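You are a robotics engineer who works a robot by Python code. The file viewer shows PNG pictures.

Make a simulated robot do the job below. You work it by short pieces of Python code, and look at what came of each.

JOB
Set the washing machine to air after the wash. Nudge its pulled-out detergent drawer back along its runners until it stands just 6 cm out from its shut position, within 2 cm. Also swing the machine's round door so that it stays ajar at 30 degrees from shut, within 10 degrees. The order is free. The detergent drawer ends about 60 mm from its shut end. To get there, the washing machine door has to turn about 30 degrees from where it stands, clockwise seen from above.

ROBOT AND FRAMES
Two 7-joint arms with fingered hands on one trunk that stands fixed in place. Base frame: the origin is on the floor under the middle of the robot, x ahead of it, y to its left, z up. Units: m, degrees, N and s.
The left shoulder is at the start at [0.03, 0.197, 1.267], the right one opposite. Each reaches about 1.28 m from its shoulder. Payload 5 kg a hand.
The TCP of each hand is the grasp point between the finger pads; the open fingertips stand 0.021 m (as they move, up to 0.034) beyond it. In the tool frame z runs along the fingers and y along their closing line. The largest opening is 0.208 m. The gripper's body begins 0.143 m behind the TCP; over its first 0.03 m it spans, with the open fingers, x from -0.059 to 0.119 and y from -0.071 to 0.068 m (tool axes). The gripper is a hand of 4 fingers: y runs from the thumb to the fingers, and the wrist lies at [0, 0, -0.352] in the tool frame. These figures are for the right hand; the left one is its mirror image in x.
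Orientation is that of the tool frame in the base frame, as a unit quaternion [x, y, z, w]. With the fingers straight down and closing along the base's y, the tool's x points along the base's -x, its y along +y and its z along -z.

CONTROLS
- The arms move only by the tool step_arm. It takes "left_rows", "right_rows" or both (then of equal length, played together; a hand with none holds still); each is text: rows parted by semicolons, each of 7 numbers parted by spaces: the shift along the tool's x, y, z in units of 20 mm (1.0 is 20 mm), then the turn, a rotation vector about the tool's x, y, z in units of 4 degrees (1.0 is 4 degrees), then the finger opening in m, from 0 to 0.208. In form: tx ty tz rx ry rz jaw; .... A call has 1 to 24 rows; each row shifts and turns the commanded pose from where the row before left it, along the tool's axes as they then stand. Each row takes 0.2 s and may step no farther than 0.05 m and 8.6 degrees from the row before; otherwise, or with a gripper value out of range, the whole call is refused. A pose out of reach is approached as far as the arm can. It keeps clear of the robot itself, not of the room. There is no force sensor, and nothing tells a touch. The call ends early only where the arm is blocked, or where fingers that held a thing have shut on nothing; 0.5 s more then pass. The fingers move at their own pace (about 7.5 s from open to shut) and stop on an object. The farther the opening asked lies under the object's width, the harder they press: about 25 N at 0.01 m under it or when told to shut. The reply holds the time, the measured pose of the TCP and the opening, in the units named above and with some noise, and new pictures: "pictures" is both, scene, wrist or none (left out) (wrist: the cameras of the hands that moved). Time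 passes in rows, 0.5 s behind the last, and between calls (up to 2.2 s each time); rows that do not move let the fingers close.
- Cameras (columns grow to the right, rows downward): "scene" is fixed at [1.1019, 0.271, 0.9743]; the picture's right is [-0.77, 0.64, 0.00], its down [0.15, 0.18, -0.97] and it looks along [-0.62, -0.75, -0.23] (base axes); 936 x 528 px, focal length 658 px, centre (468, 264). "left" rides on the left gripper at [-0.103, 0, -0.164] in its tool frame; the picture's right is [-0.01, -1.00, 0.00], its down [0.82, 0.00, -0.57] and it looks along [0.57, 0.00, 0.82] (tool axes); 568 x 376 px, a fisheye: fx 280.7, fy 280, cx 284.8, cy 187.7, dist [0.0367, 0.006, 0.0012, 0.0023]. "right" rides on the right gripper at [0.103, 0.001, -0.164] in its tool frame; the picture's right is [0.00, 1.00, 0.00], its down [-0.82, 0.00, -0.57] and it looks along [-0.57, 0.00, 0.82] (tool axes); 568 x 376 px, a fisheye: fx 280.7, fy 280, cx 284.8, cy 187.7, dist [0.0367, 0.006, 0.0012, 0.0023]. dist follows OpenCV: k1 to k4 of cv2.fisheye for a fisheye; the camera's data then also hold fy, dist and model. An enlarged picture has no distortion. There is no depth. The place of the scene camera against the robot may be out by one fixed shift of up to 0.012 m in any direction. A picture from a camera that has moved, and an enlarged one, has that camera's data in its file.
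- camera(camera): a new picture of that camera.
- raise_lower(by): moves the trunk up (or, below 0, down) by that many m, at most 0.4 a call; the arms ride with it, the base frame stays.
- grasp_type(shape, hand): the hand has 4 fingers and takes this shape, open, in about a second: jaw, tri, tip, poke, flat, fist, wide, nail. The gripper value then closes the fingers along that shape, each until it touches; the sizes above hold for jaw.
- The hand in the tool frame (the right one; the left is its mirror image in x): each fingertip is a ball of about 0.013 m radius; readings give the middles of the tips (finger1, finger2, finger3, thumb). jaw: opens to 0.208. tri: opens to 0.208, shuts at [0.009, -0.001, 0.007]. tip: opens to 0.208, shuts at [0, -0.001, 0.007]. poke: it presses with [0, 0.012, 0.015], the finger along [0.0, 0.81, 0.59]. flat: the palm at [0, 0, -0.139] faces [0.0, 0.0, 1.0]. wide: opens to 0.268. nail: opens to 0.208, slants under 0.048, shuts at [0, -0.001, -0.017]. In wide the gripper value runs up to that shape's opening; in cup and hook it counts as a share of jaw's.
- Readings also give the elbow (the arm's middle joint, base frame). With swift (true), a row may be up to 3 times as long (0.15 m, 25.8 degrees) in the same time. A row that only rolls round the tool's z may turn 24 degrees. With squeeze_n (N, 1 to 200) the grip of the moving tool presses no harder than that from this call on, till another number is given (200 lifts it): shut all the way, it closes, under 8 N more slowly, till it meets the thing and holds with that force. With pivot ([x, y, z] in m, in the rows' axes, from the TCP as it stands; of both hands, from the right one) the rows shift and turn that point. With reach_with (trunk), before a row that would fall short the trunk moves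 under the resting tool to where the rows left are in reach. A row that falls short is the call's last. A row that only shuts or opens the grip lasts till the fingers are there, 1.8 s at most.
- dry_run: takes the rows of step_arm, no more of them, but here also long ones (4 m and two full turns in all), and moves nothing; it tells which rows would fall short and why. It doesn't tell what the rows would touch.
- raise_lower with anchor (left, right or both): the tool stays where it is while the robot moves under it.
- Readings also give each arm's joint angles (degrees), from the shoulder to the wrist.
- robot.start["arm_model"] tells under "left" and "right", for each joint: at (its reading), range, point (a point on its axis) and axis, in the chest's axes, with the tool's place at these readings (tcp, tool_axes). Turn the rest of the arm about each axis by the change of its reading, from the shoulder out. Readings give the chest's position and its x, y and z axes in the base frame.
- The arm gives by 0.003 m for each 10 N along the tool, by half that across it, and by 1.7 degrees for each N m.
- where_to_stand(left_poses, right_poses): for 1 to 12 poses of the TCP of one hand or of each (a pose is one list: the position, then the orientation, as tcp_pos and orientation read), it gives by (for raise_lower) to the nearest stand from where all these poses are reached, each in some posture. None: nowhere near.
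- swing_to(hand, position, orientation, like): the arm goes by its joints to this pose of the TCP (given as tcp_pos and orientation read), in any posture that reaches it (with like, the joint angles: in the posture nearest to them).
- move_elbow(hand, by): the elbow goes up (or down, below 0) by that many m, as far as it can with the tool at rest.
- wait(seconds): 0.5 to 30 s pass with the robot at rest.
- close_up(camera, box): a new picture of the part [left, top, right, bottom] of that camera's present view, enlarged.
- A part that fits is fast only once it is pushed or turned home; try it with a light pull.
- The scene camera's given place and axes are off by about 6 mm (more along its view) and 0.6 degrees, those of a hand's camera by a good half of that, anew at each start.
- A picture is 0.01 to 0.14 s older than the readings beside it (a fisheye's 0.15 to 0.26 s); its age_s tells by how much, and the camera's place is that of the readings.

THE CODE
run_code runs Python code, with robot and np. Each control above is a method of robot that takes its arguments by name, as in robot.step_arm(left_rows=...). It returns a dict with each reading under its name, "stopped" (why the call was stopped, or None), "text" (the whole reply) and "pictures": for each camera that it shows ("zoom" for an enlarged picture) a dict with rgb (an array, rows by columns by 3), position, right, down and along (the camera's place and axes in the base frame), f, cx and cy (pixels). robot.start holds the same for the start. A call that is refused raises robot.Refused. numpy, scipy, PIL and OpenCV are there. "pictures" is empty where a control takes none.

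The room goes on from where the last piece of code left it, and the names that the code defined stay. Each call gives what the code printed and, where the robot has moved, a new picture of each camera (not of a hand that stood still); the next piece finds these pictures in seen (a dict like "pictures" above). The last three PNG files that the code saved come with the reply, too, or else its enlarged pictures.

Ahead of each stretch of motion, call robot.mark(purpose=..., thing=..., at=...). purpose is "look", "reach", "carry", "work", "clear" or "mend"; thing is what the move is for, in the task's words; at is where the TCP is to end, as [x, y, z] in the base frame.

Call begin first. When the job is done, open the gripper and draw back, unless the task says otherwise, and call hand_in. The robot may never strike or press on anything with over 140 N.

Request:
begin()

```text
The code runs in /workdir/runs/start0.
time: 0.0
left_tcp_pos: [0.6478, -0.0828, 0.9182]
left_orientation: [0.001, 1.0, 0.0, 0.0]
left_finger_gap: 0.2078
left_shape: jaw
left_fingertips: [[-0.036, 0.1165, 0.0083], [-0.0007, 0.1163, 0.0083], [0.0372, 0.1172, 0.009], [0.0, -0.1203, 0.0057]]
left_joint angles: [-41.0, 54.4, -24.9, 97.3, 2.9, 39.5, 112.0]
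left_elbow: [0.3534, 0.0396, 1.5874]
right_tcp_pos: [0.4381, -0.6239, 0.9291]
right_orientation: [0.0, 1.0, 0.001, 0.0]
right_finger_gap: 0.208
right_shape: jaw
right_fingertips: [[0.0376, 0.1165, 0.0088], [-0.0004, 0.115, 0.0088], [-0.0375, 0.1164, 0.0098], [0.0, -0.1191, 0.0053]]
right_joint angles: [37.7, 20.8, -7.8, 112.2, -20.3, 34.4, -119.1]
right_elbow: [0.1931, -0.4722, 1.6312]
trunk travel left (down, up): [-0.119, 0.371]
chest position: [0.0053, -0.004, 1.2647]
chest axes: [[1.0, 0.0002, -0.0034], [-0.0002, 1.0, 0.0025], [0.0034, -0.0025, 1.0]]
at 0 s; pictures: scene, right, left
```

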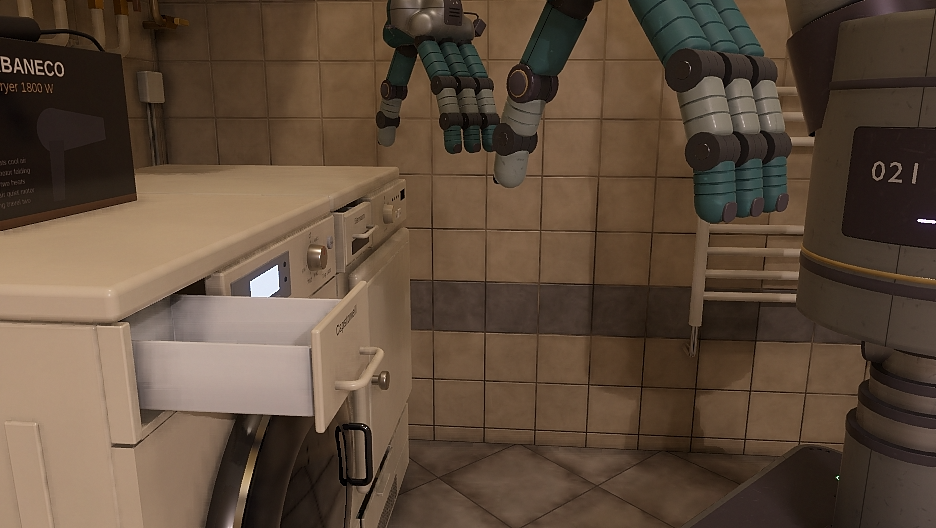

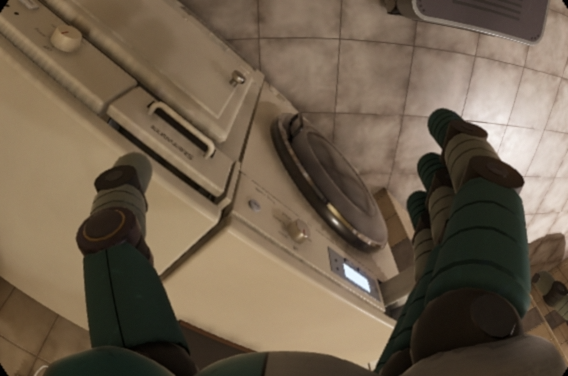

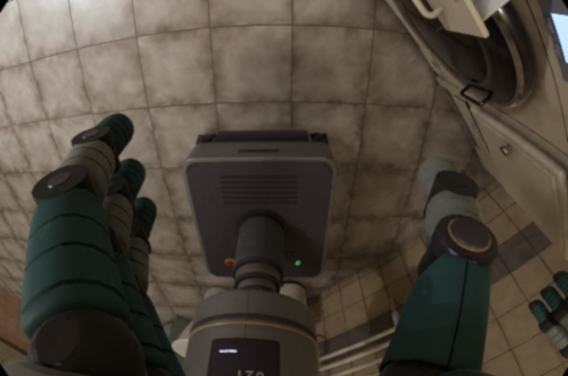

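```python
import json, cv2
from PIL import Image
s=robot.start
print([k for k in s])
for k,p in s['pictures'].items():
    print(k,{a:(b if a!='rgb' else b.shape) for a,b in p.items()})
print(json.dumps(s['arm_model'],default=str))
z=robot.close_up(camera='scene',box=[100,220,460,528])
Z1=z['pictures']['zoom']
print({a:(b if a!='rgb' else b.shape) for a,b in Z1.items()})
z=robot.close_up(camera='right',box=[230,80,440,330]); Z2=z['pictures']['zoom']
z=robot.close_up(camera='left',box=[400,0,568,170]); Z3=z['pictures']['zoom']
for Z in (Z2,Z3): print({a:(b if a!='rgb' else b.shape) for a,b in Z.items()})
```

```text
['stopped', 'text', 'time', 'left_tcp_pos', 'left_orientation', 'left_finger_gap', 'left_shape', 'left_fingertips', 'left_joint angles', 'left_elbow', 'right_tcp_pos', 'right_orientation', 'right_finger_gap', 'right_shape', 'right_fingertips', 'right_joint angles', 'right_elbow', 'trunk travel left (down, up)', 'chest position', 'chest axes', 'pictures', 'arm_model']
scene {'position': array([1.1019, 0.271 , 0.9743]), 'right': array([-0.769 ,  0.6393,  0.    ]), 'down': array([ 0.147 ,  0.1768, -0.9732]), 'along': array([-0.6222, -0.7484, -0.2299]), 'f': 657.5, 'cx': 468.0, 'cy': 264.0, 'age_s': 0.111, 'rgb': (528, 936, 3)}
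right {'position': array([ 0.3351, -0.6233,  1.0934]), 'right': array([0.0052, 1.    , 0.0019]), 'down': array([ 0.8218, -0.0053,  0.5697]), 'along': array([ 0.5697, -0.0014, -0.8219]), 'f': 280.7, 'cx': 284.8, 'cy': 187.7, 'fy': 280.0, 'dist': array([0.0367, 0.006 , 0.0012, 0.0023]), 'model': 'fisheye', 'age_s': 0.195, 'rgb': (376, 568, 3)}
left {'position': array([ 0.7514, -0.0813,  1.0816]), 'right': array([ 0.0038, -1.    , -0.    ]), 'down': array([-0.8204, -0.0031,  0.5718]), 'along': array([-0.5718, -0.0021, -0.8204]), 'f': 280.7, 'cx': 284.8, 'cy': 187.7, 'fy': 280.0, 'dist': array([0.0367, 0.006 , 0.0012, 0.0023]), 'model': 'fisheye', 'age_s': 0.204, 'rgb': (376, 568, 3)}
{"left": {"at": [-41.03, 54.35, -24.91, 97.33, 2.9, 39.47, 112.01], "range": [[-129.0, 129.0], [-84.0, 118.0], [-147.0, 147.0], [2.0, 147.0], [-164.0, 164.0], [-115.0, 115.0], [-172.0, 172.0]], "point": [[0.0263, 0.1386, -0.1658], [0.0257, 0.2001, 0.0013], [0.1133, 0.1571, 0.1065], [0.347, 0.0447, 0.3228], [0.4607, -0.0037, 0.242], [0.6391, -0.0762, 0.0116], [0.6396, -0.0765, -0.0584]], "axis": [[-0.0032, 0.3453, 0.9385], [0.6573, 0.708, -0.2582], [-0.6105, 0.2994, -0.7332], [0.4101, 0.9115, 0.0307], [-0.5941, 0.2414, 0.7673], [0.3745, 0.9272, -0.0018], [-0.0061, 0.0044, 1.0]], "slides": [false, false, false, false, false, false, false], "tcp": [0.6413, -0.0778, -0.3406], "tool_axes": [[-1.0, -0.0003, -0.0061], [-0.0003, 1.0, -0.0044], [0.0061, -0.0044, -1.0]]}, "right": {"at": [37.71, 20.85, -7.78, 112.15, -20.34, 34.39, -119.11], "range": [[-129.0, 129.0], [-84.0, 118.0], [-147.0, 147.0], [2.0, 147.0], [-164.0, 164.0], [-115.0, 115.0], [-172.0, 172.0]], "point": [[0.0263, -0.133, -0.1651], [0.0257, -0.1936, 0.0023], [0.0657, -0.2687, 0.1179], [0.1872, -0.4659, 0.3636], [0.2793, -0.5344, 0.2706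], [0.429, -0.6179, 0.0241], [0.4294, -0.6182, -0.0459]], "axis": [[0.0032, 0.3405, -0.9402], [0.6107, 0.7439, 0.2715], [0.2788, -0.5229, 0.8055], [0.7054, 0.6807, 0.1977], [0.4985, -0.278, -0.8211], [0.4863, 0.8738, -0.0007], [0.0059, -0.0041, -1.0]], "slides": [false, false, false, false, false, false, false], "tcp": [0.4311, -0.6193, -0.3281], "tool_axes": [[-1.0, -0.0002, -0.0059], [-0.0002, 1.0, -0.0041], [0.0059, -0.0041, -1.0]]}}
{'position': array([1.1019, 0.271 , 0.9743]), 'right': array([-0.769 ,  0.6393,  0.    ]), 'down': array([ 0.147 ,  0.1768, -0.9732]), 'along': array([-0.6222, -0.7484, -0.2299]), 'f': 1127.1, 'cx': 790.3, 'cy': 75.4, 'age_s': 0.111, 'rgb': (528, 936, 3)}
{'position': array([ 0.3351, -0.6233,  1.0934]), 'right': array([0.0052, 1.    , 0.0019]), 'down': array([ 0.8218, -0.0053,  0.5697]), 'along': array([ 0.5697, -0.0014, -0.8219]), 'f': 537.6, 'cx': 162.5, 'cy': 239.0, 'age_s': 0.195, 'rgb': (568, 568, 3)}
{'position': array([ 0.7514, -0.0813,  1.0816]), 'right': array([ 0.0038, -1.    , -0.    ]), 'down': array([-0.8204, -0.0031,  0.5718]), 'along': array([-0.5718, -0.0021, -0.8204]), 'f': 273.4, 'cx': -18.4, 'cy': 586.0, 'age_s': 0.204, 'rgb': (568, 568, 3)}
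at 0 s; pictures: 002_zoom.png, 003_zoom.png, 004_zoom.png
```

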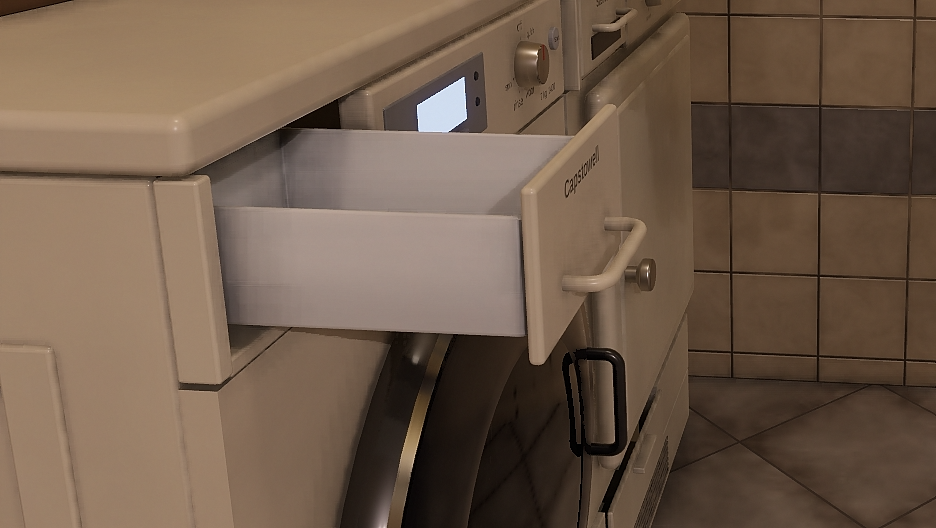

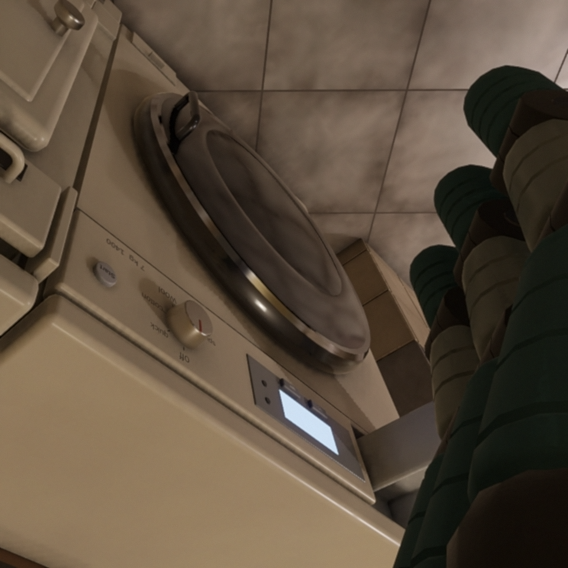

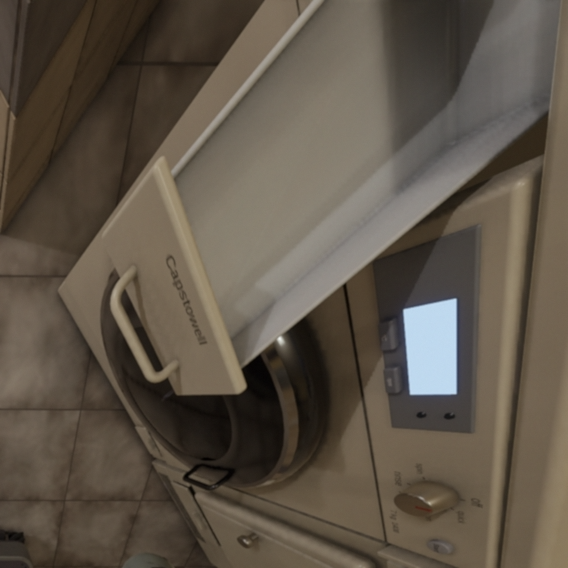

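```python
def zoom(cam,box):
    return robot.close_up(camera=cam,box=box)['pictures']['zoom']
def ray(P,u,v):
    if P.get('model')=='fisheye':
        K=np.array([[P['f'],0,P['cx']],[0,P['fy'],P['cy']],[0,0,1.]])
        x,y=cv2.fisheye.undistortPoints(np.array([[[u,v]]],float),K,np.array(P['dist']))[0,0]
    else:
        x=(u-P['cx'])/P['f'];y=(v-P['cy'])/P['f']
    d=x*P['right']+y*P['down']+P['along']
    return np.array(P['position']),d/np.linalg.norm(d)
def proj(P,X):
    X=np.atleast_2d(X)-P['position']
    c=np.stack([X@P['right'],X@P['down'],X@P['along']],1)
    if P.get('model')=='fisheye':
        r=np.hypot(c[:,0],c[:,1]);th=np.arctan2(r,c[:,2]);k=P['dist']
        td=th*(1+k[0]*th**2+k[1]*th**4+k[2]*th**6+k[3]*th**8)
        return np.stack([P['cx']+P['f']*td*c[:,0]/r,P['cy']+P['fy']*td*c[:,1]/r],1)
    return np.stack([P['cx']+P['f']*c[:,0]/c[:,2],P['cy']+P['f']*c[:,1]/c[:,2]],1)
def tri(obs):
    A=np.zeros((3,3));b=np.zeros(3);R=[ray(*o) for o in obs]
    for o,d in R:
        M=np.eye(3)-np.outer(d,d);A+=M;b+=M@o
    X=np.linalg.solve(A,b)
    return X,[round(float(np.linalg.norm(np.cross(X-o,d))),4) for o,d in R]
def hit(P,u,v,n,c):
    o,d=ray(P,u,v);n=np.array(n,float);return o+d*(c-o@n)/(d@n)
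np.set_printoptions(precision=4,suppress=True)
S_dr=zoom('scene',[280,270,420,440])
S_h=zoom('scene',[310,400,410,510])
L_dr=zoom('left',[400,0,520,60])
```

```text
at 0 s; pictures: 005_zoom.png, 006_zoom.png, 007_zoom.png
```

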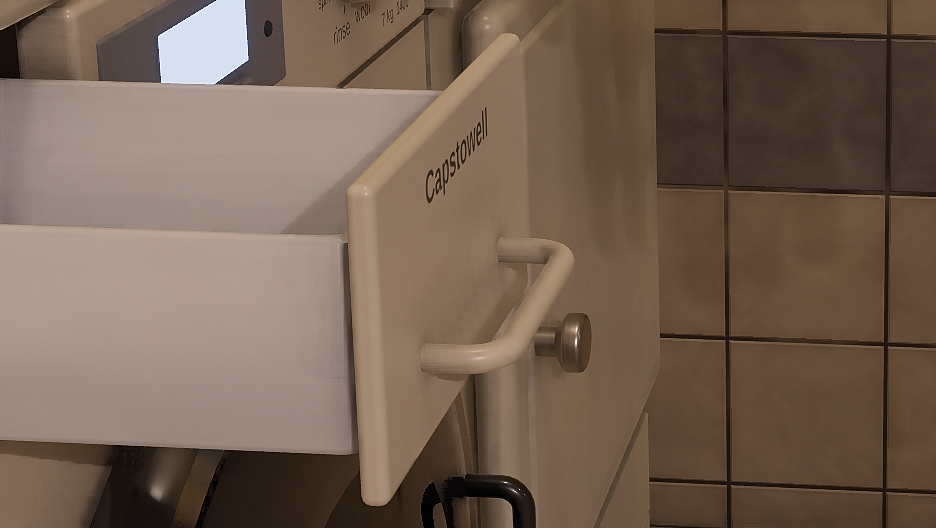

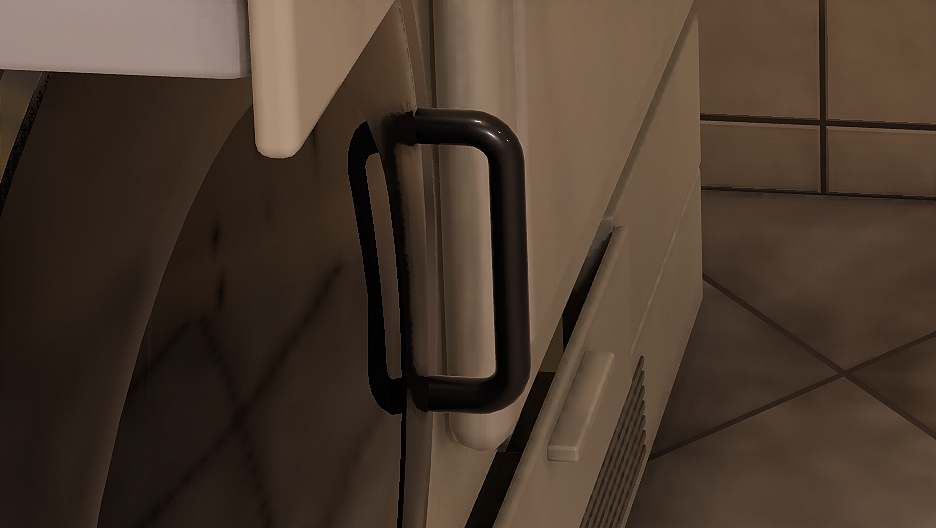

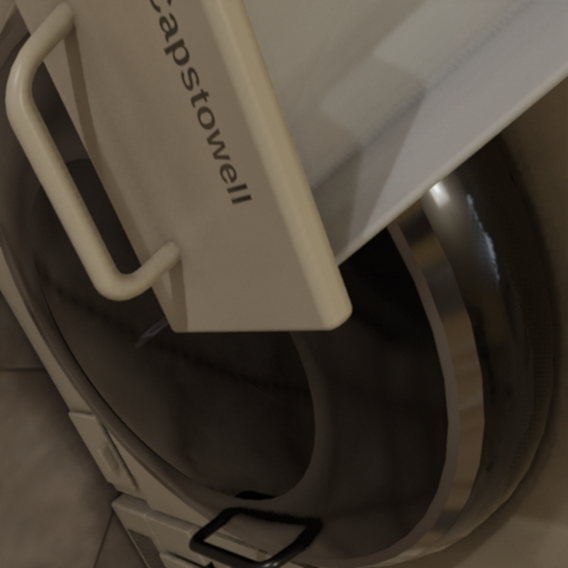

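```python
L_h=zoom('left',[450,70,500,120])
R_h=zoom('right',[268,100,320,152])
R_d=zoom('right',[320,190,400,270])
```

```text
at 0 s; pictures: 008_zoom.png, 009_zoom.png, 010_zoom.png
```

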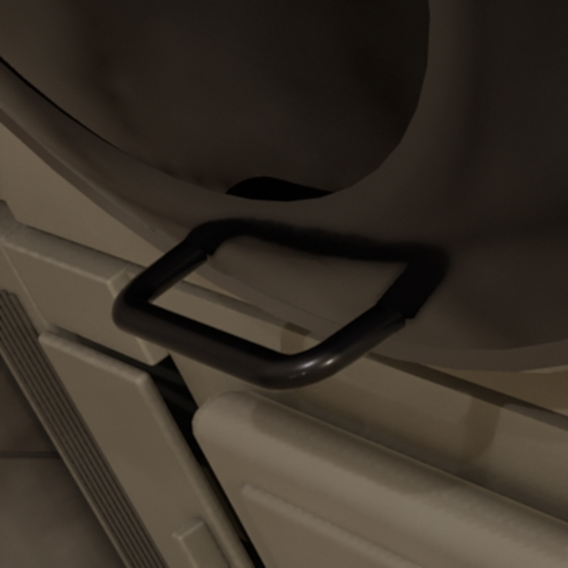

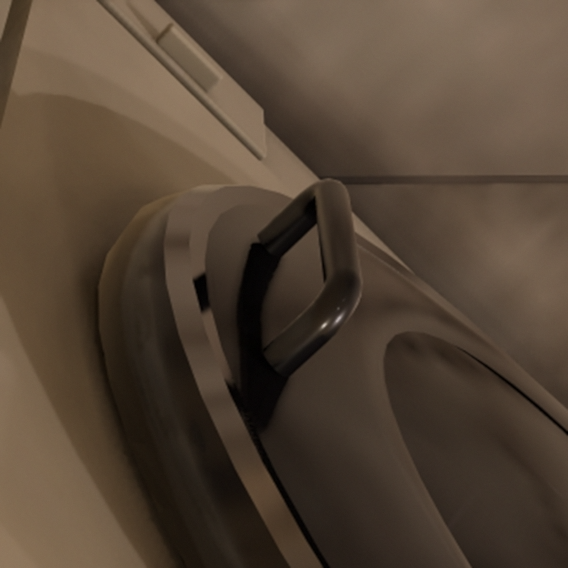

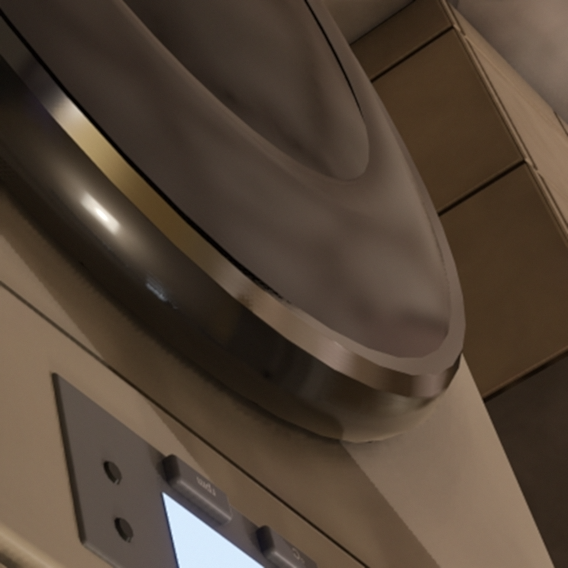

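```python
pts={
'dr_footN':[(S_dr,424,358),(L_dr,66,17)],
'dr_footF':[(S_dr,501,250),(L_dr,173,252)],
'dr_barN':[(S_dr,503,352),(L_dr,19,88)],
'dr_barF':[(S_dr,560,254),(L_dr,115,287)],
'dr_topN':[(S_dr,362,188),(Z3,162,160)],
'dr_topF':[(S_dr,510,37),(L_dr,340,318)],
'dr_botN':[(S_dr,385,502),(Z3,103,237)],
'h_top':[(S_h,502,135),(L_h,285,368),(R_h,342,290)],
'h_bot':[(S_h,506,390),(L_h,132,312),(R_h,330,195)],
'h_ftop':[(S_h,415,127),(L_h,392,312),(R_h,275,362)],
'h_fbot':[(S_h,428,393),(L_h,200,247),(R_h,266,247)],
'disp_TL':[(Z1,417,104),(Z3,456,298),(Z2,338,455)],
'disp_TR':[(Z1,464,77),(Z3,457,394),(Z2,285,416)],
'disp_BR':[(Z1,467,118),(Z3,409,394),(Z2,279,390)],
'btn':[(Z1,555,38),(Z3,439,546),(Z2,106,272)],
'knob2':[(Z1,648,274),(Z3,245,541),(Z2,69,14)],
}
T={}
for k,o in pts.items():
    T[k],e=tri(o);print(k,T[k],e)
```

```text
dr_footN [ 0.8434 -0.215   0.7354] [0.0049, 0.0049]
dr_footF [ 0.7817 -0.2767  0.735 ] [0.0048, 0.0048]
dr_barN [ 0.8255 -0.2029  0.7367] [0.0041, 0.0041]
dr_barF [ 0.771  -0.2574  0.7368] [0.0051, 0.0051]
dr_topN [ 0.8719 -0.1925  0.7986] [0.0036, 0.0036]
dr_topF [ 0.7596 -0.3049  0.797 ] [0.0042, 0.0042]
dr_botN [ 0.8699 -0.1907  0.7095] [0.0047, 0.0047]
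h_top [ 0.5932 -0.585   0.4653] [0.0088, 0.0057, 0.0032]
h_bot [ 0.5939 -0.5857  0.3733] [0.0099, 0.0086, 0.0037]
h_ftop [ 0.6145 -0.6064  0.4691] [0.0086, 0.0066, 0.0031]
h_fbot [ 0.6146 -0.6066  0.3684] [0.0081, 0.0068, 0.0026]
disp_TL [ 0.8194 -0.4531  0.7779] [0.007, 0.0041, 0.0035]
disp_TR [ 0.7584 -0.5139  0.7775] [0.0071, 0.0043, 0.004]
disp_BR [ 0.7589 -0.513   0.7456] [0.007, 0.0048, 0.0029]
btn [ 0.5988 -0.6712  0.7627] [0.0071, 0.0043, 0.0039]
knob2 [ 0.4681 -0.7273  0.4704] [0.0078, 0.0062, 0.0024]
at 0 s; pictures: none, as the robot has not moved
```

```python
L_w=zoom('left',[360,0,460,80])
L_p=zoom('left',[490,0,568,90])
S_p=zoom('scene',[90,270,270,460])
for Z in (L_w,L_p): print({a:(b if a!='rgb' else b.shape) for a,b in Z.items()})
```

```text
{'position': array([ 0.7514, -0.0813,  1.0816]), 'right': array([ 0.0038, -1.    , -0.    ]), 'down': array([-0.8204, -0.0031,  0.5718]), 'along': array([-0.5718, -0.0021, -0.8204]), 'f': 1037.8, 'cx': -297.9, 'cy': 962.1, 'age_s': 0.204, 'rgb': (568, 568, 3)}
{'position': array([ 0.7514, -0.0813,  1.0816]), 'right': array([ 0.0038, -1.    , -0.    ]), 'down': array([-0.8204, -0.0031,  0.5718]), 'along': array([-0.5718, -0.0021, -0.8204]), 'f': 332.1, 'cx': -144.5, 'cy': 712.0, 'age_s': 0.204, 'rgb': (568, 568, 3)}
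at 0 s; pictures: 011_zoom.png, 012_zoom.png, 013_zoom.png
```

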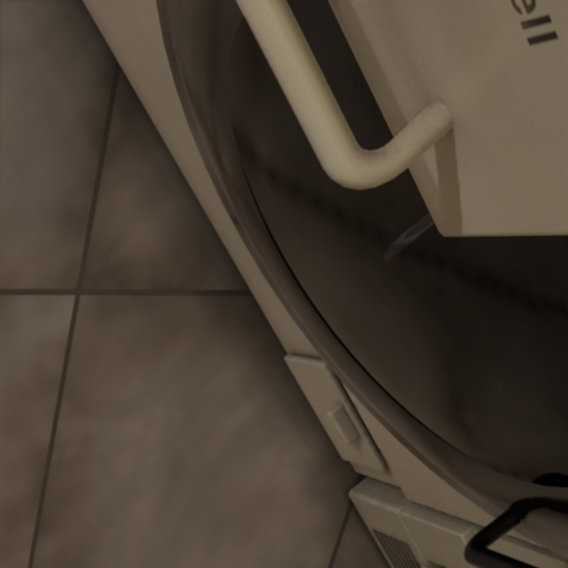

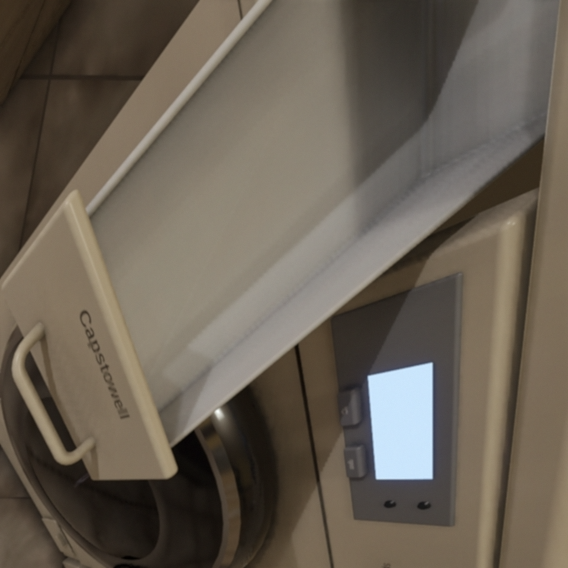

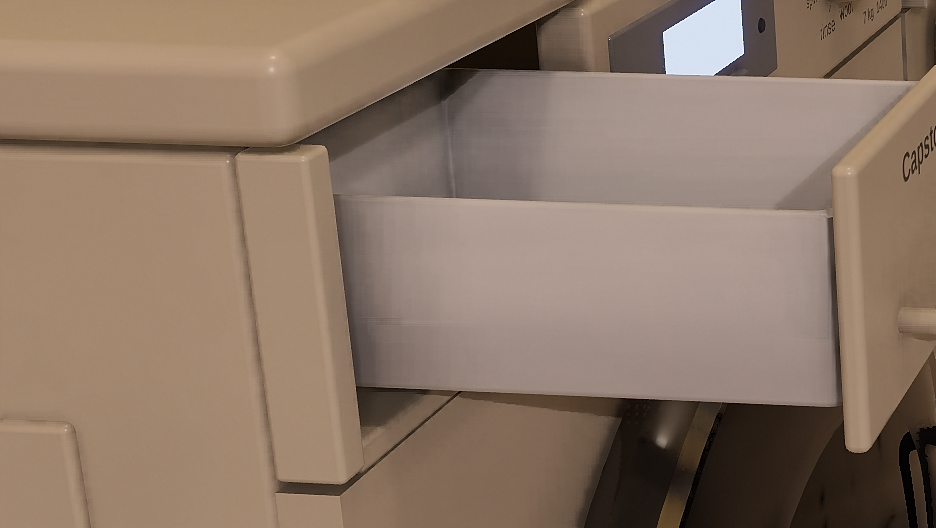

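```python
S_d2=zoom('scene',[300,170,420,290])
R_d2=zoom('right',[90,70,260,240])
S_di=zoom('scene',[200,230,330,310])
```

```text
at 0 s; pictures: 014_zoom.png, 015_zoom.png, 016_zoom.png
```

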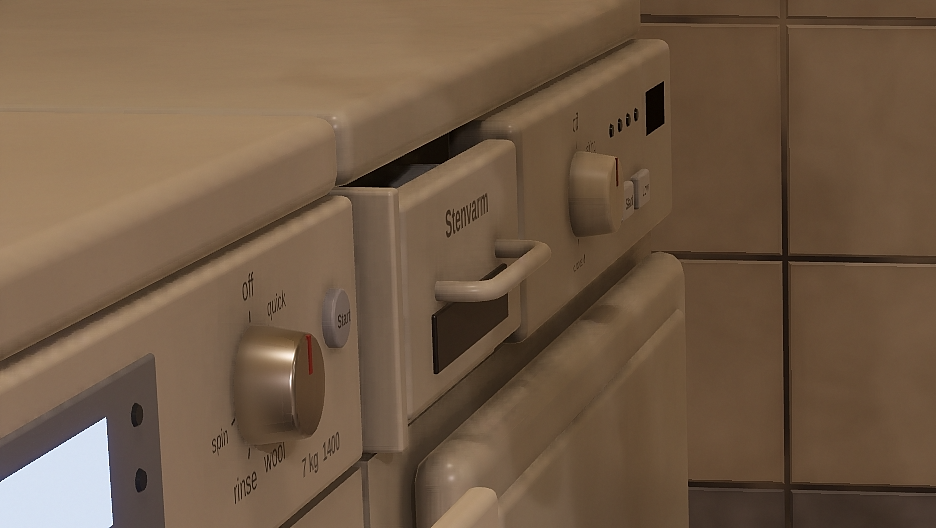

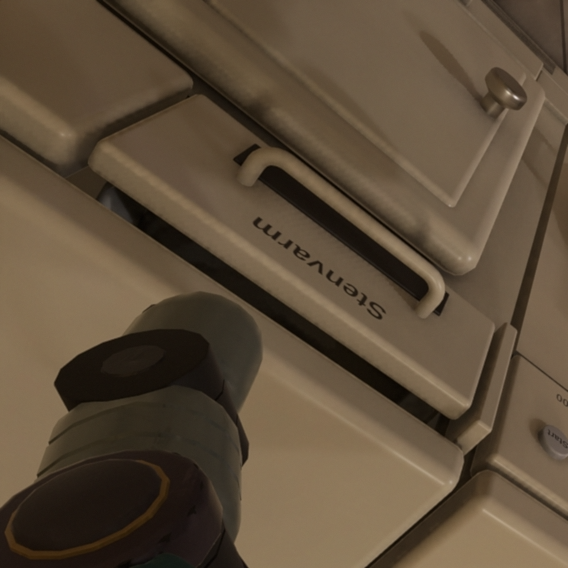

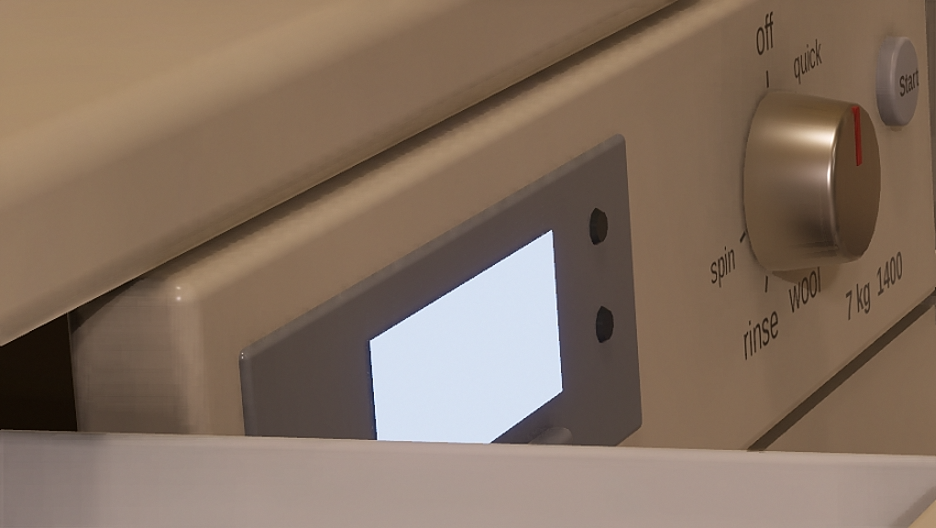

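```python
R_di=zoom('right',[320,235,410,325])
R_all=zoom('right',[265,105,400,260])
S_f=zoom('scene',[360,90,560,200])
```

```text
at 0 s; pictures: 017_zoom.png, 018_zoom.png, 019_zoom.png
```

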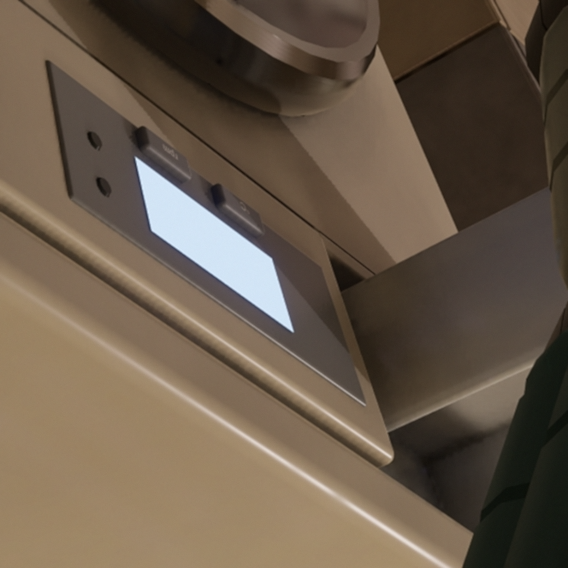

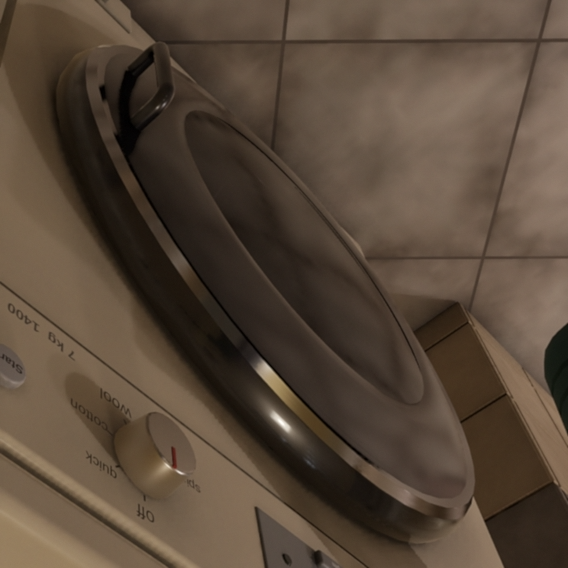

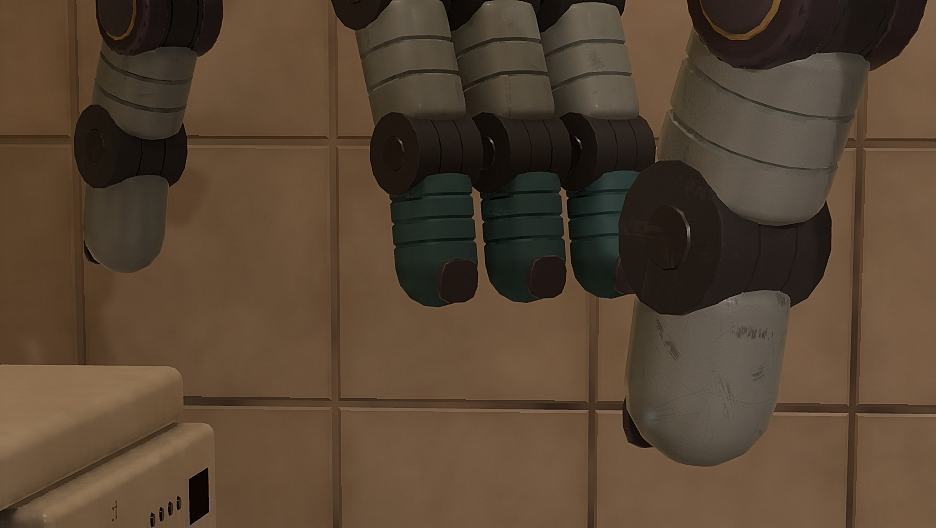

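```python
from scipy.spatial.transform import Rotation as Rot, Slerp
from scipy.optimize import least_squares
def tips(r,h):
    R=Rot.from_quat(r[h+'_orientation']);return np.array(r[h+'_tcp_pos'])+R.apply(np.array(r[h+'_fingertips']))
tr,tl=tips(s,'right'),tips(s,'left');S0=s['pictures']['scene']
print(tr,tl);print(proj(S_f,tr),proj(S_f,tl),proj(S0,tl))
known=[(S_f,125,232,tr[3]),(S_f,436,266,tr[2]),(S_f,524,262,tr[1]),(S_f,610,258,tr[0]),(S_f,703,391,tl[3]),(S0,716,203,tl[0]),(S0,744,198,tl[1]),(S0,771,194,tl[2])]
pts['disp_TL']=[(S_di,370,341),(L_p,433,362),(R_di,293,332)]
pts['disp_TR']=[(S_di,552,230),(L_p,433,479),(R_di,151,230)]
pts['disp_BR']=[(S_di,562,391),(L_p,375,479),(R_di,135,157)]
pts['disp_BL']=[(L_p,368,376),(R_di,271,259)]
pts['led1']=[(S_di,598,226),(L_p,424,505),(R_di,104,186)]
pts['led2']=[(S_di,604,324),(L_p,390,503),(R_di,95,141)]
pts['bez_TL']=[(S_di,243,352),(L_p,461,273),(R_di,365,404)]
pts['bez_TR']=[(S_di,623,135),(L_p,452,525),(R_di,70,197)]
pts['bez_BR']=[(S_di,641,426),(L_p,354,519),(R_di,49,61)]
pts['dry_footN']=[(S_d2,438,291),(R_d2,423,311)]
pts['dry_footF']=[(S_d2,498,249),(R_d2,246,180)]
del pts['btn'],pts['knob2']
def camid(P):
    return int(np.argmin([np.linalg.norm(P['position']-s['pictures'][k]['position']) for k in ('scene','left','right')]))
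def adj(P,x):
    Q=dict(P);R=Rot.from_rotvec(x[3:6]);Q['position']=P['position']+x[:3]
    for k in('right','down','along'):Q[k]=R.apply(P[k])
    return Q
keys=list(pts)
def res(x):
    c=x[:18].reshape(3,6);X=x[18:].reshape(-1,3);r=[]
    for k,Xk in zip(keys,X):
        for P,u,v in pts[k]:
            o,d=ray(adj(P,c[camid(P)]),u,v);r+=list(np.cross(Xk-o,d)/(0.0005 if k[:3] in('dis','led','bez') else 0.0015))
    for P,u,v,Xk in known:
        o,d=ray(adj(P,c[0]),u,v);r+=list(np.cross(Xk-o,d)/0.0015)
    r+=list(c[0,:3]/0.007)+list(c[0,3:]/np.radians(.5))
    for i in(1,2):r+=list(c[i,:3]/0.0025)+list(c[i,3:]/np.radians(.3))
    return np.array(r)
x0=np.r_[np.zeros(18),np.concatenate([tri(pts[k])[0] for k in keys])]
sol=least_squares(res,x0);C=sol.x[:18].reshape(3,6);print(sol.cost,C[:,:3],np.degrees(C[:,3:]))
U=np.array([1,1,0])/2**.5;N=np.array([-1,1,0])/2**.5;Zv=np.array([0,0,1.])
M=np.array([U,N,Zv])
for k,X in zip(keys,sol.x[18:].reshape(-1,3)):T[k]=X;print(k,X,M@X)
```

```text
[[ 0.4005 -0.5074  0.9205]
 [ 0.4385 -0.5089  0.9205]
 [ 0.4756 -0.5075  0.9195]
 [ 0.4381 -0.743   0.9236]] [[ 0.684   0.0336  0.9099]
 [ 0.6487  0.0335  0.9099]
 [ 0.6108  0.0345  0.9092]
 [ 0.6476 -0.2031  0.9125]]
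[[629.9879 258.783 ]
 [540.7089 262.4731]
 [455.2299 269.7654]
 [147.1845 229.4942]] [[1658.7567  543.9669]
 [1780.6342  523.0432]
 [1905.7605  507.6438]
 [ 723.9883  393.7648]] [[714.4437 204.8263]
 [740.4859 200.3554]
 [767.2223 197.0649]
 [514.7069 172.7318]]
14.94936968419128 [[-0.0075 -0.0083 -0.0057]
 [ 0.0011 -0.0018 -0.0021]
 [ 0.0007 -0.0003  0.001 ]] [[-0.0906  0.3231 -0.3108]
 [-0.1637 -0.2972  0.0084]
 [ 0.0701 -0.1558 -0.0641]]
dr_footN [ 0.8413 -0.2127  0.7394] [ 0.4445 -0.7453  0.7394]
dr_footF [ 0.7808 -0.2729  0.7393] [ 0.3592 -0.7451  0.7393]
dr_barN [ 0.8239 -0.2009  0.7406] [ 0.4405 -0.7247  0.7406]
dr_barF [ 0.7703 -0.2541  0.7408] [ 0.365  -0.7244  0.7408]
dr_topN [ 0.8693 -0.1908  0.801 ] [ 0.4797 -0.7496  0.801 ]
dr_topF [ 0.759  -0.3003  0.8001] [ 0.3244 -0.749   0.8001]
dr_botN [ 0.8674 -0.1889  0.7141] [ 0.4798 -0.7469  0.7141]
h_top [ 0.593  -0.5823  0.4709] [ 0.0075 -0.8311  0.4709]
h_bot [ 0.5937 -0.5829  0.3804] [ 0.0077 -0.832   0.3804]
h_ftop [ 0.614  -0.6035  0.4748] [ 0.0074 -0.8609  0.4748]
h_fbot [ 0.6141 -0.6036  0.3758] [ 0.0075 -0.8611  0.3758]
disp_TL [ 0.8174 -0.4515  0.7797] [ 0.2587 -0.8972  0.7797]
disp_TR [ 0.7568 -0.5116  0.7799] [ 0.1734 -0.8969  0.7799]
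disp_BR [ 0.7572 -0.511   0.7478] [ 0.1741 -0.8967  0.7478]
disp_BL [ 0.8173 -0.4513  0.7481] [ 0.2588 -0.897   0.7481]
led1 [ 0.74   -0.5287  0.7748] [ 0.1494 -0.8971  0.7748]
led2 [ 0.7404 -0.5284  0.7549] [ 0.1499 -0.8972  0.7549]
bez_TL [ 0.8501 -0.421   0.7891] [ 0.3034 -0.8988  0.7891]
bez_TR [ 0.7274 -0.5432  0.7889] [ 0.1303 -0.8985  0.7889]
bez_BR [ 0.7273 -0.5423  0.7289] [ 0.1308 -0.8978  0.7289]
dry_footN [ 0.5182 -0.7335  0.7558] [-0.1522 -0.8851  0.7558]
dry_footF [ 0.448  -0.8038  0.7561] [-0.2516 -0.8851  0.7561]
at 0 s; pictures: none, as the robot has not moved
```

```python
A=lambda P:adj(P,C[camid(P)])
# machine edges on the panel plane
for nm,P,u,v in [('strip top',S_p,327,148),('strip bot',S_p,362,470),('strip L top',S_p,306,153),('strip L bot',S_p,343,482),('panel R bot',S_d2,361,456),('panel R bot',Z2,77,209),('panel L bot',R_di,320,233)]:
    print(nm,M@hit(A(P),u,v,N,-0.8995))
# outer edge of chrome chamfer (outer radius) in R_all / L_dr / S ; inner edge of the chamfer
outer=[(R_all,86,80),(R_all,96,125),(R_all,125,187),(R_all,180,270),(R_all,255,372),(R_all,330,447),(R_all,400,500),(R_all,445,520),
       (L_dr,420,204),(L_dr,455,270),(L_dr,477,345),(L_dr,484,410),(L_dr,474,485),(L_dr,440,545),(Z1,440,337),(Z1,412,400),(Z1,393,480)]
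base=[(R_all,56,110),(R_all,72,175),(R_all,110,255),(R_all,200,380),(R_all,300,475),(R_all,400,541),(R_all,425,543),(R_all,75,57),
      (L_dr,556,370),(L_dr,545,270),(L_dr,540,450),(L_dr,500,510)]
def rr(x):
    uc,zc,r1,n1,r2,n2=x;r=[]
    for L,rad,n in((outer,r1,n1),(base,r2,n2)):
        for P,u,v in L:
            th=np.linspace(0,2*np.pi,3000);X=np.stack([uc+rad*np.cos(th),n+0*th,zc+rad*np.sin(th)],1)@M
            r.append(np.min(np.linalg.norm(proj(A(P),X)-[u,v],axis=1))/P['f']*800)
    r.append((zc-0.4255)*1000)
    return r
so=least_squares(rr,[0.2,0.4255,0.22,-0.87,0.22,-0.9],diff_step=1e-3);print(so.x,np.round(so.fun,1))
def overlay(P,curves,name,col=(0,255,0)):
    im=P['rgb'].copy()
    for X in curves:
        p=proj(P,X);cv2.polylines(im,[np.round(p*16).astype(np.int32)],False,col,1,cv2.LINE_AA,4)
    Image.fromarray(im).save(name)
th=np.linspace(0,2*np.pi,200)
uc,zc,r1,n1,r2,n2=so.x
circ=lambda rad,n:np.stack([uc+rad*np.cos(th),n+0*th,zc+rad*np.sin(th)],1)@M
for P,nm in((R_all,'a.png'),(Z3,'b.png'),(Z1,'c.png')):overlay(A(P),[circ(r1,n1),circ(r2,n2)],nm)
```

```text
strip top [ 0.485  -0.8995  0.8038]
strip bot [ 0.4864 -0.8995  0.7036]
strip L top [ 0.4947 -0.8995  0.8055]
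strip L bot [ 0.496  -0.8995  0.7048]
panel R bot [-0.0841 -0.8995  0.7048]
panel R bot [-0.0855 -0.8995  0.7049]
panel L bot [ 0.3171 -0.8995  0.7048]
[ 0.204   0.4244  0.2401 -0.8707  0.2438 -0.8982] [ 2.4  0.3  0.3  1.6  1.9  0.7  0.2  0.8  0.5  2.1  0.3  1.8  2.   2.6
  0.5  3.9  3.1  1.9  1.2  4.   3.9  0.9  0.9  0.3  1.6  0.6  2.2  0.4
  0.9 -1.1]
at 0 s; pictures: a.png, b.png, c.png
```

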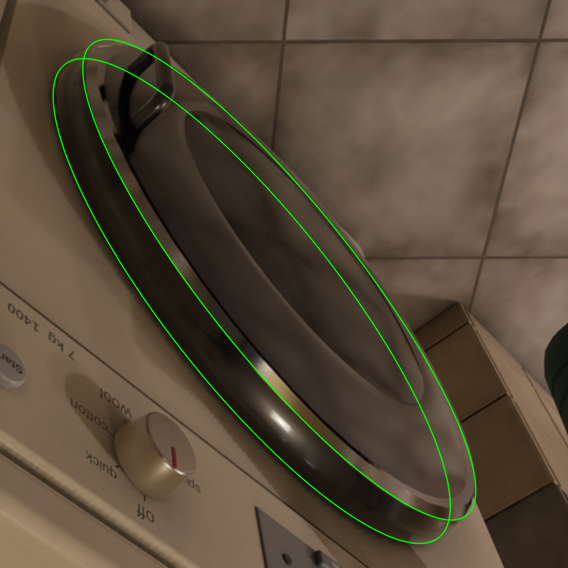

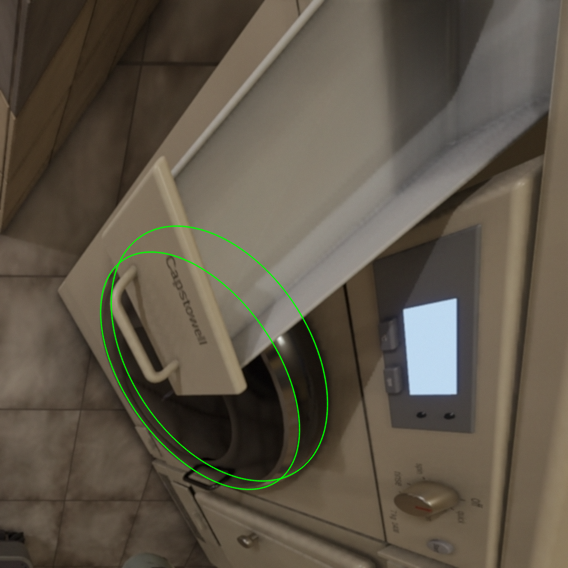

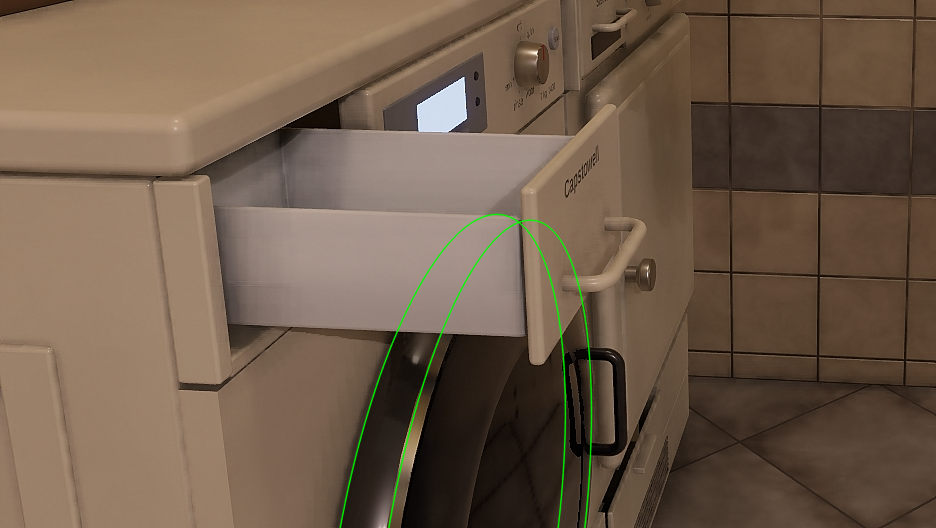

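```python
def W(u,n,z):return np.array([u,n,z])@M
def ori(yaw,down,flip=False):
    # tool z heading yaw (deg, base), pitched down by 'down'; tool y horizontal to the left of heading
    y_,d=np.radians(yaw),np.radians(down)
    z=np.array([np.cos(y_)*np.cos(d),np.sin(y_)*np.cos(d),-np.sin(d)]);y=np.array([-np.sin(y_),np.cos(y_),0])
    if flip:y=-y
    return Rot.from_matrix(np.stack([np.cross(y,z),y,z],1))
def pose(r,h):return np.array(r[h+'_tcp_pos']),Rot.from_quat(r[h+'_orientation'])
def rows(p0,R0,path):
    out=[]
    for p,R,j in path:
        t=R0.inv().apply(p-p0)/0.02;w=np.degrees((R0.inv()*R).as_rotvec())/4
        out.append(' '.join('%.4f'%a for a in (*t,*w,j)));p0,R0=p,R
    return '; '.join(out)
HG=W(0.44,-0.89,0)
def swing(p,R,a):
    Q=Rot.from_euler('z',-a,degrees=True);return HG+Q.apply(p-HG),Q*R
hp=W(0.0075,-0.828,0.425)
for dn in (0,10,20,30):
  for fl in (False,True):
    ps=[swing(hp,ori(-45,dn,fl),a) for a in (0,15,30)]
    ps+= [(p-R.apply([0,0,0.07]),R) for p,R in (ps[0],ps[2])]
    r=robot.where_to_stand(right_poses=[[*map(float,p),*map(float,R.as_quat())] for p,R in ps]);print(dn,fl,r['text'])
pl=W(0.402,-0.72,0.775)
r=robot.dry_run(left_rows=rows(*pose(s,'left'),[(pl,ori(-55,35),0.208),(pl-0.11*N,ori(-55,35),0.208)]));print(r['text'])
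# robot base extents
L0=A(s['pictures']['left']);R0_=A(s['pictures']['right']);
print(tri([(L0,333,160),(R0_,415,17)]),tri([(L0,187,160),(R0_,541,44)]),tri([(L0,322,274),(A(S0),797,447)]))
```

```text
0 False by: None
0 True by: None
10 False by: -0.1
10 True by: -0.1
20 False by: -0.1
20 True by: -0.1
30 False by: -0.1
30 True by: -0.1
every row is in reach
left fingertips at the last pose, as now bent (base frame): [[0.982, -0.256, 0.802], [0.97, -0.239, 0.772], [0.958, -0.222, 0.742], [0.775, -0.374, 0.773]]
(array([ 0.3128, -0.2475,  0.2759]), [0.0032, 0.0032]) (array([0.3113, 0.2433, 0.2896]), [0.0081, 0.0081]) (array([-0.2874, -0.2657,  0.2693]), [0.0059, 0.0059])
at 0 s; pictures: scene
```

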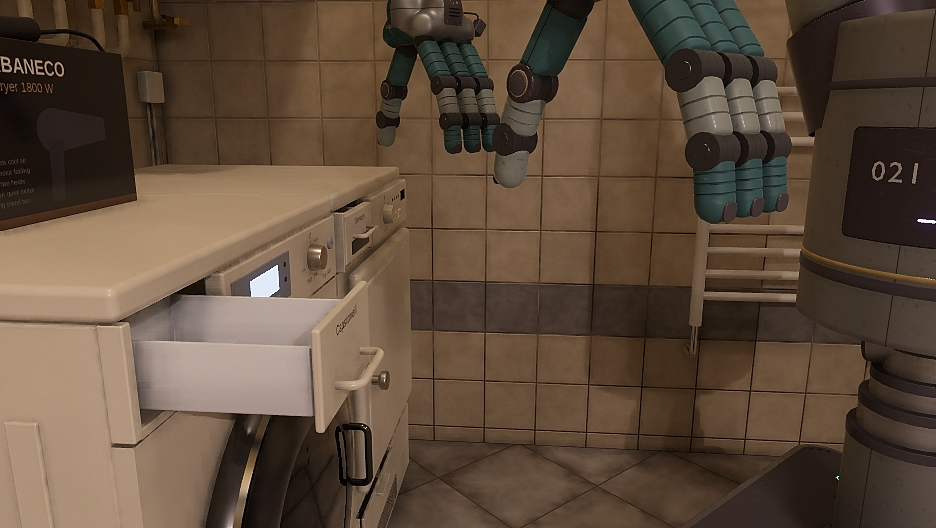

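```python
robot.mark(purpose='reach',thing='detergent drawer',at=[float(a) for a in W(0.402,-0.715,0.778)])
r=robot.grasp_type(shape='poke',hand='left')
r=robot.raise_lower(by=-0.1);print(r['text'])
```

```text
time: 3.4
left_tcp_pos: [0.6473, -0.0831, 0.8192]
left_orientation: [0.001, 1.0, 0.001, -0.001]
left_finger_gap: 0.0001
left_shape: poke
left_fingertips: [[-0.0372, 0.0171, -0.0534], [0.0001, 0.0184, -0.0529], [0.0378, 0.0165, -0.0524], [-0.0003, -0.0009, 0.0047]]
left_joint angles: [-41.0, 54.4, -24.8, 97.2, 2.7, 39.6, 112.2]
left_elbow: [0.3522, 0.0411, 1.4888]
right_tcp_pos: [0.4366, -0.6253, 0.8317]
right_orientation: [0.0, 1.0, 0.001, 0.001]
right_finger_gap: 0.208
right_shape: jaw
right_fingertips: [[0.0376, 0.1165, 0.0088], [-0.0004, 0.115, 0.0088], [-0.0375, 0.1164, 0.0098], [0.0, -0.1191, 0.0053]]
right_joint angles: [37.9, 20.8, -7.6, 112.1, -20.4, 34.6, -119.1]
right_elbow: [0.1911, -0.4693, 1.5256]
trunk travel left (down, up): [-0.019, 0.471]
chest position: [0.0036, -0.0021, 1.1658]
chest axes: [[1.0, 0.0, -0.0031], [0.0, 1.0, 0.0023], [0.0031, -0.0023, 1.0]]
at 3 s; pictures: scene, right, left
```

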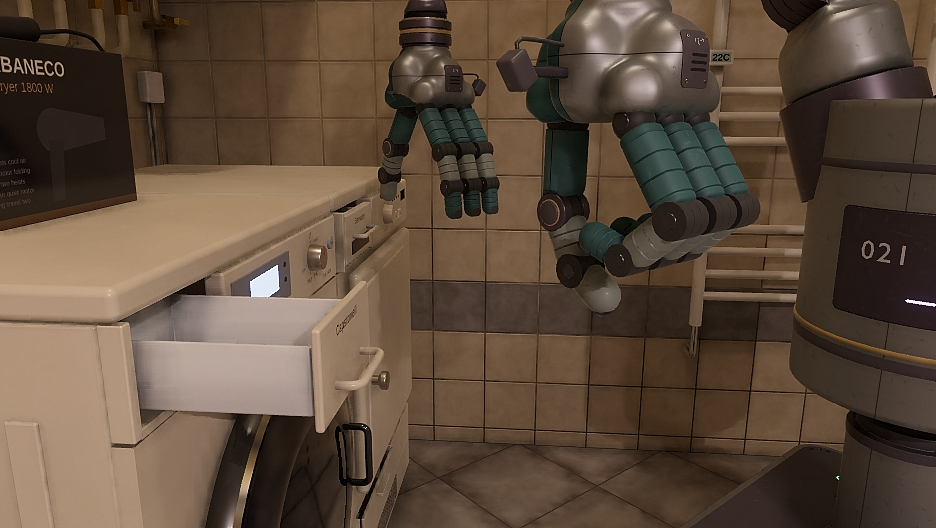

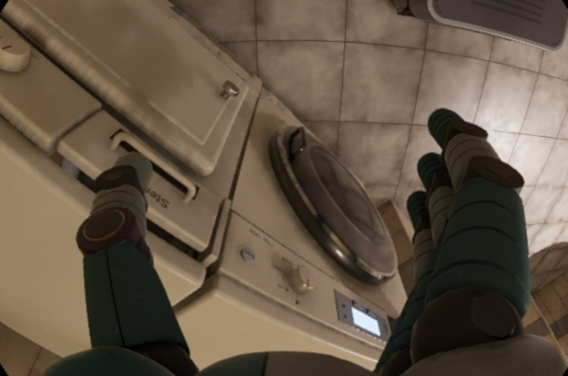

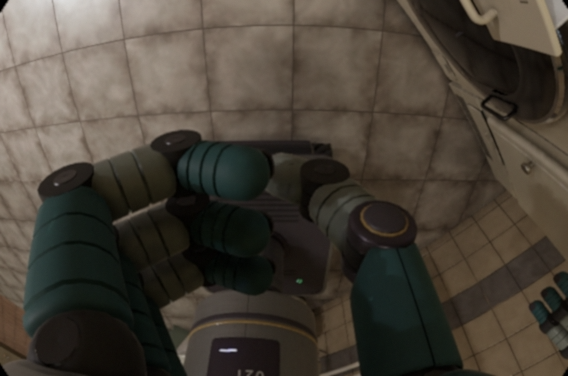

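```python
def ease(n,a=0.25,b=0.25):
    t=(np.arange(n)+0.5)/n;v=np.minimum(1,np.minimum(t/a if a else 1,(1-t)/b if b else 1));return np.cumsum(v)/v.sum()
def seg(p0,R0,p1,R1,n,j,ctrl=None,a=0.25,b=0.25):
    sl=Slerp([0,1],Rot.concatenate([R0,R1]));out=[]
    for t in ease(n,a,b):
        t=min(t,1.);p=p0+(p1-p0)*t if ctrl is None else (1-t)**2*p0+2*t*(1-t)*ctrl+t*t*p1
        out.append((p,sl(t),j))
    return out
p0,R0=pose(r,'left');RL=ori(-52,30);pre=W(0.402,-0.705,0.775)
rw=rows(p0,R0,seg(p0,R0,pre,RL,13,0.0))
d=robot.dry_run(left_rows=rw);print(d['text'])
if 'every row is in reach' in d['text']:
    robot.mark(purpose='reach',thing='detergent drawer',at=pre.tolist())
    r=robot.step_arm(left_rows=rw);print(r['text']);print(M@pose(r,'left')[0],tips(r,'left')@M.T)
```

```text
every row is in reach
left fingertips at the last pose, as now bent (base frame): [[0.779, -0.18, 0.835], [0.768, -0.165, 0.802], [0.756, -0.151, 0.77], [0.784, -0.216, 0.774]]
time: 7.0
left_tcp_pos: [0.7816, -0.213, 0.7766]
left_orientation: [0.379, 0.779, -0.218, 0.449]
left_finger_gap: 0.0001
left_shape: poke
left_fingertips: [[-0.0372, 0.0171, -0.0534], [0.0001, 0.0184, -0.0529], [0.0378, 0.0165, -0.0524], [-0.0003, 0.0004, 0.0045]]
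left_joint angles: [-9.0, 63.9, -0.5, 106.1, -39.5, -37.6, 82.0]
left_elbow: [0.4733, 0.1913, 1.3517]
right_tcp_pos: [0.438, -0.6243, 0.83]
right_orientation: [0.0, 1.0, 0.001, 0.0]
right_finger_gap: 0.208
right_shape: jaw
right_fingertips: [[0.0376, 0.1165, 0.0088], [-0.0004, 0.115, 0.0088], [-0.0375, 0.1164, 0.0098], [0.0, -0.1191, 0.0053]]
right_joint angles: [38.0, 20.9, -7.5, 112.0, -20.3, 34.5, -119.2]
right_elbow: [0.1924, -0.4739, 1.5261]
left joints allow a turn about the tool's z of: [330.0, -250.0]
trunk travel left (down, up): [-0.019, 0.471]
chest position: [0.0032, -0.0027, 1.1662]
chest axes: [[1.0, 0.0, -0.0036], [0.0, 1.0, 0.0022], [0.0036, -0.0022, 1.0]]
[ 0.4021 -0.7033  0.7766] [[ 0.4223 -0.678   0.8356]
 [ 0.4258 -0.66    0.8031]
 [ 0.4261 -0.6414  0.7702]
 [ 0.402  -0.7074  0.7746]]
at 7 s; pictures: scene, left
```

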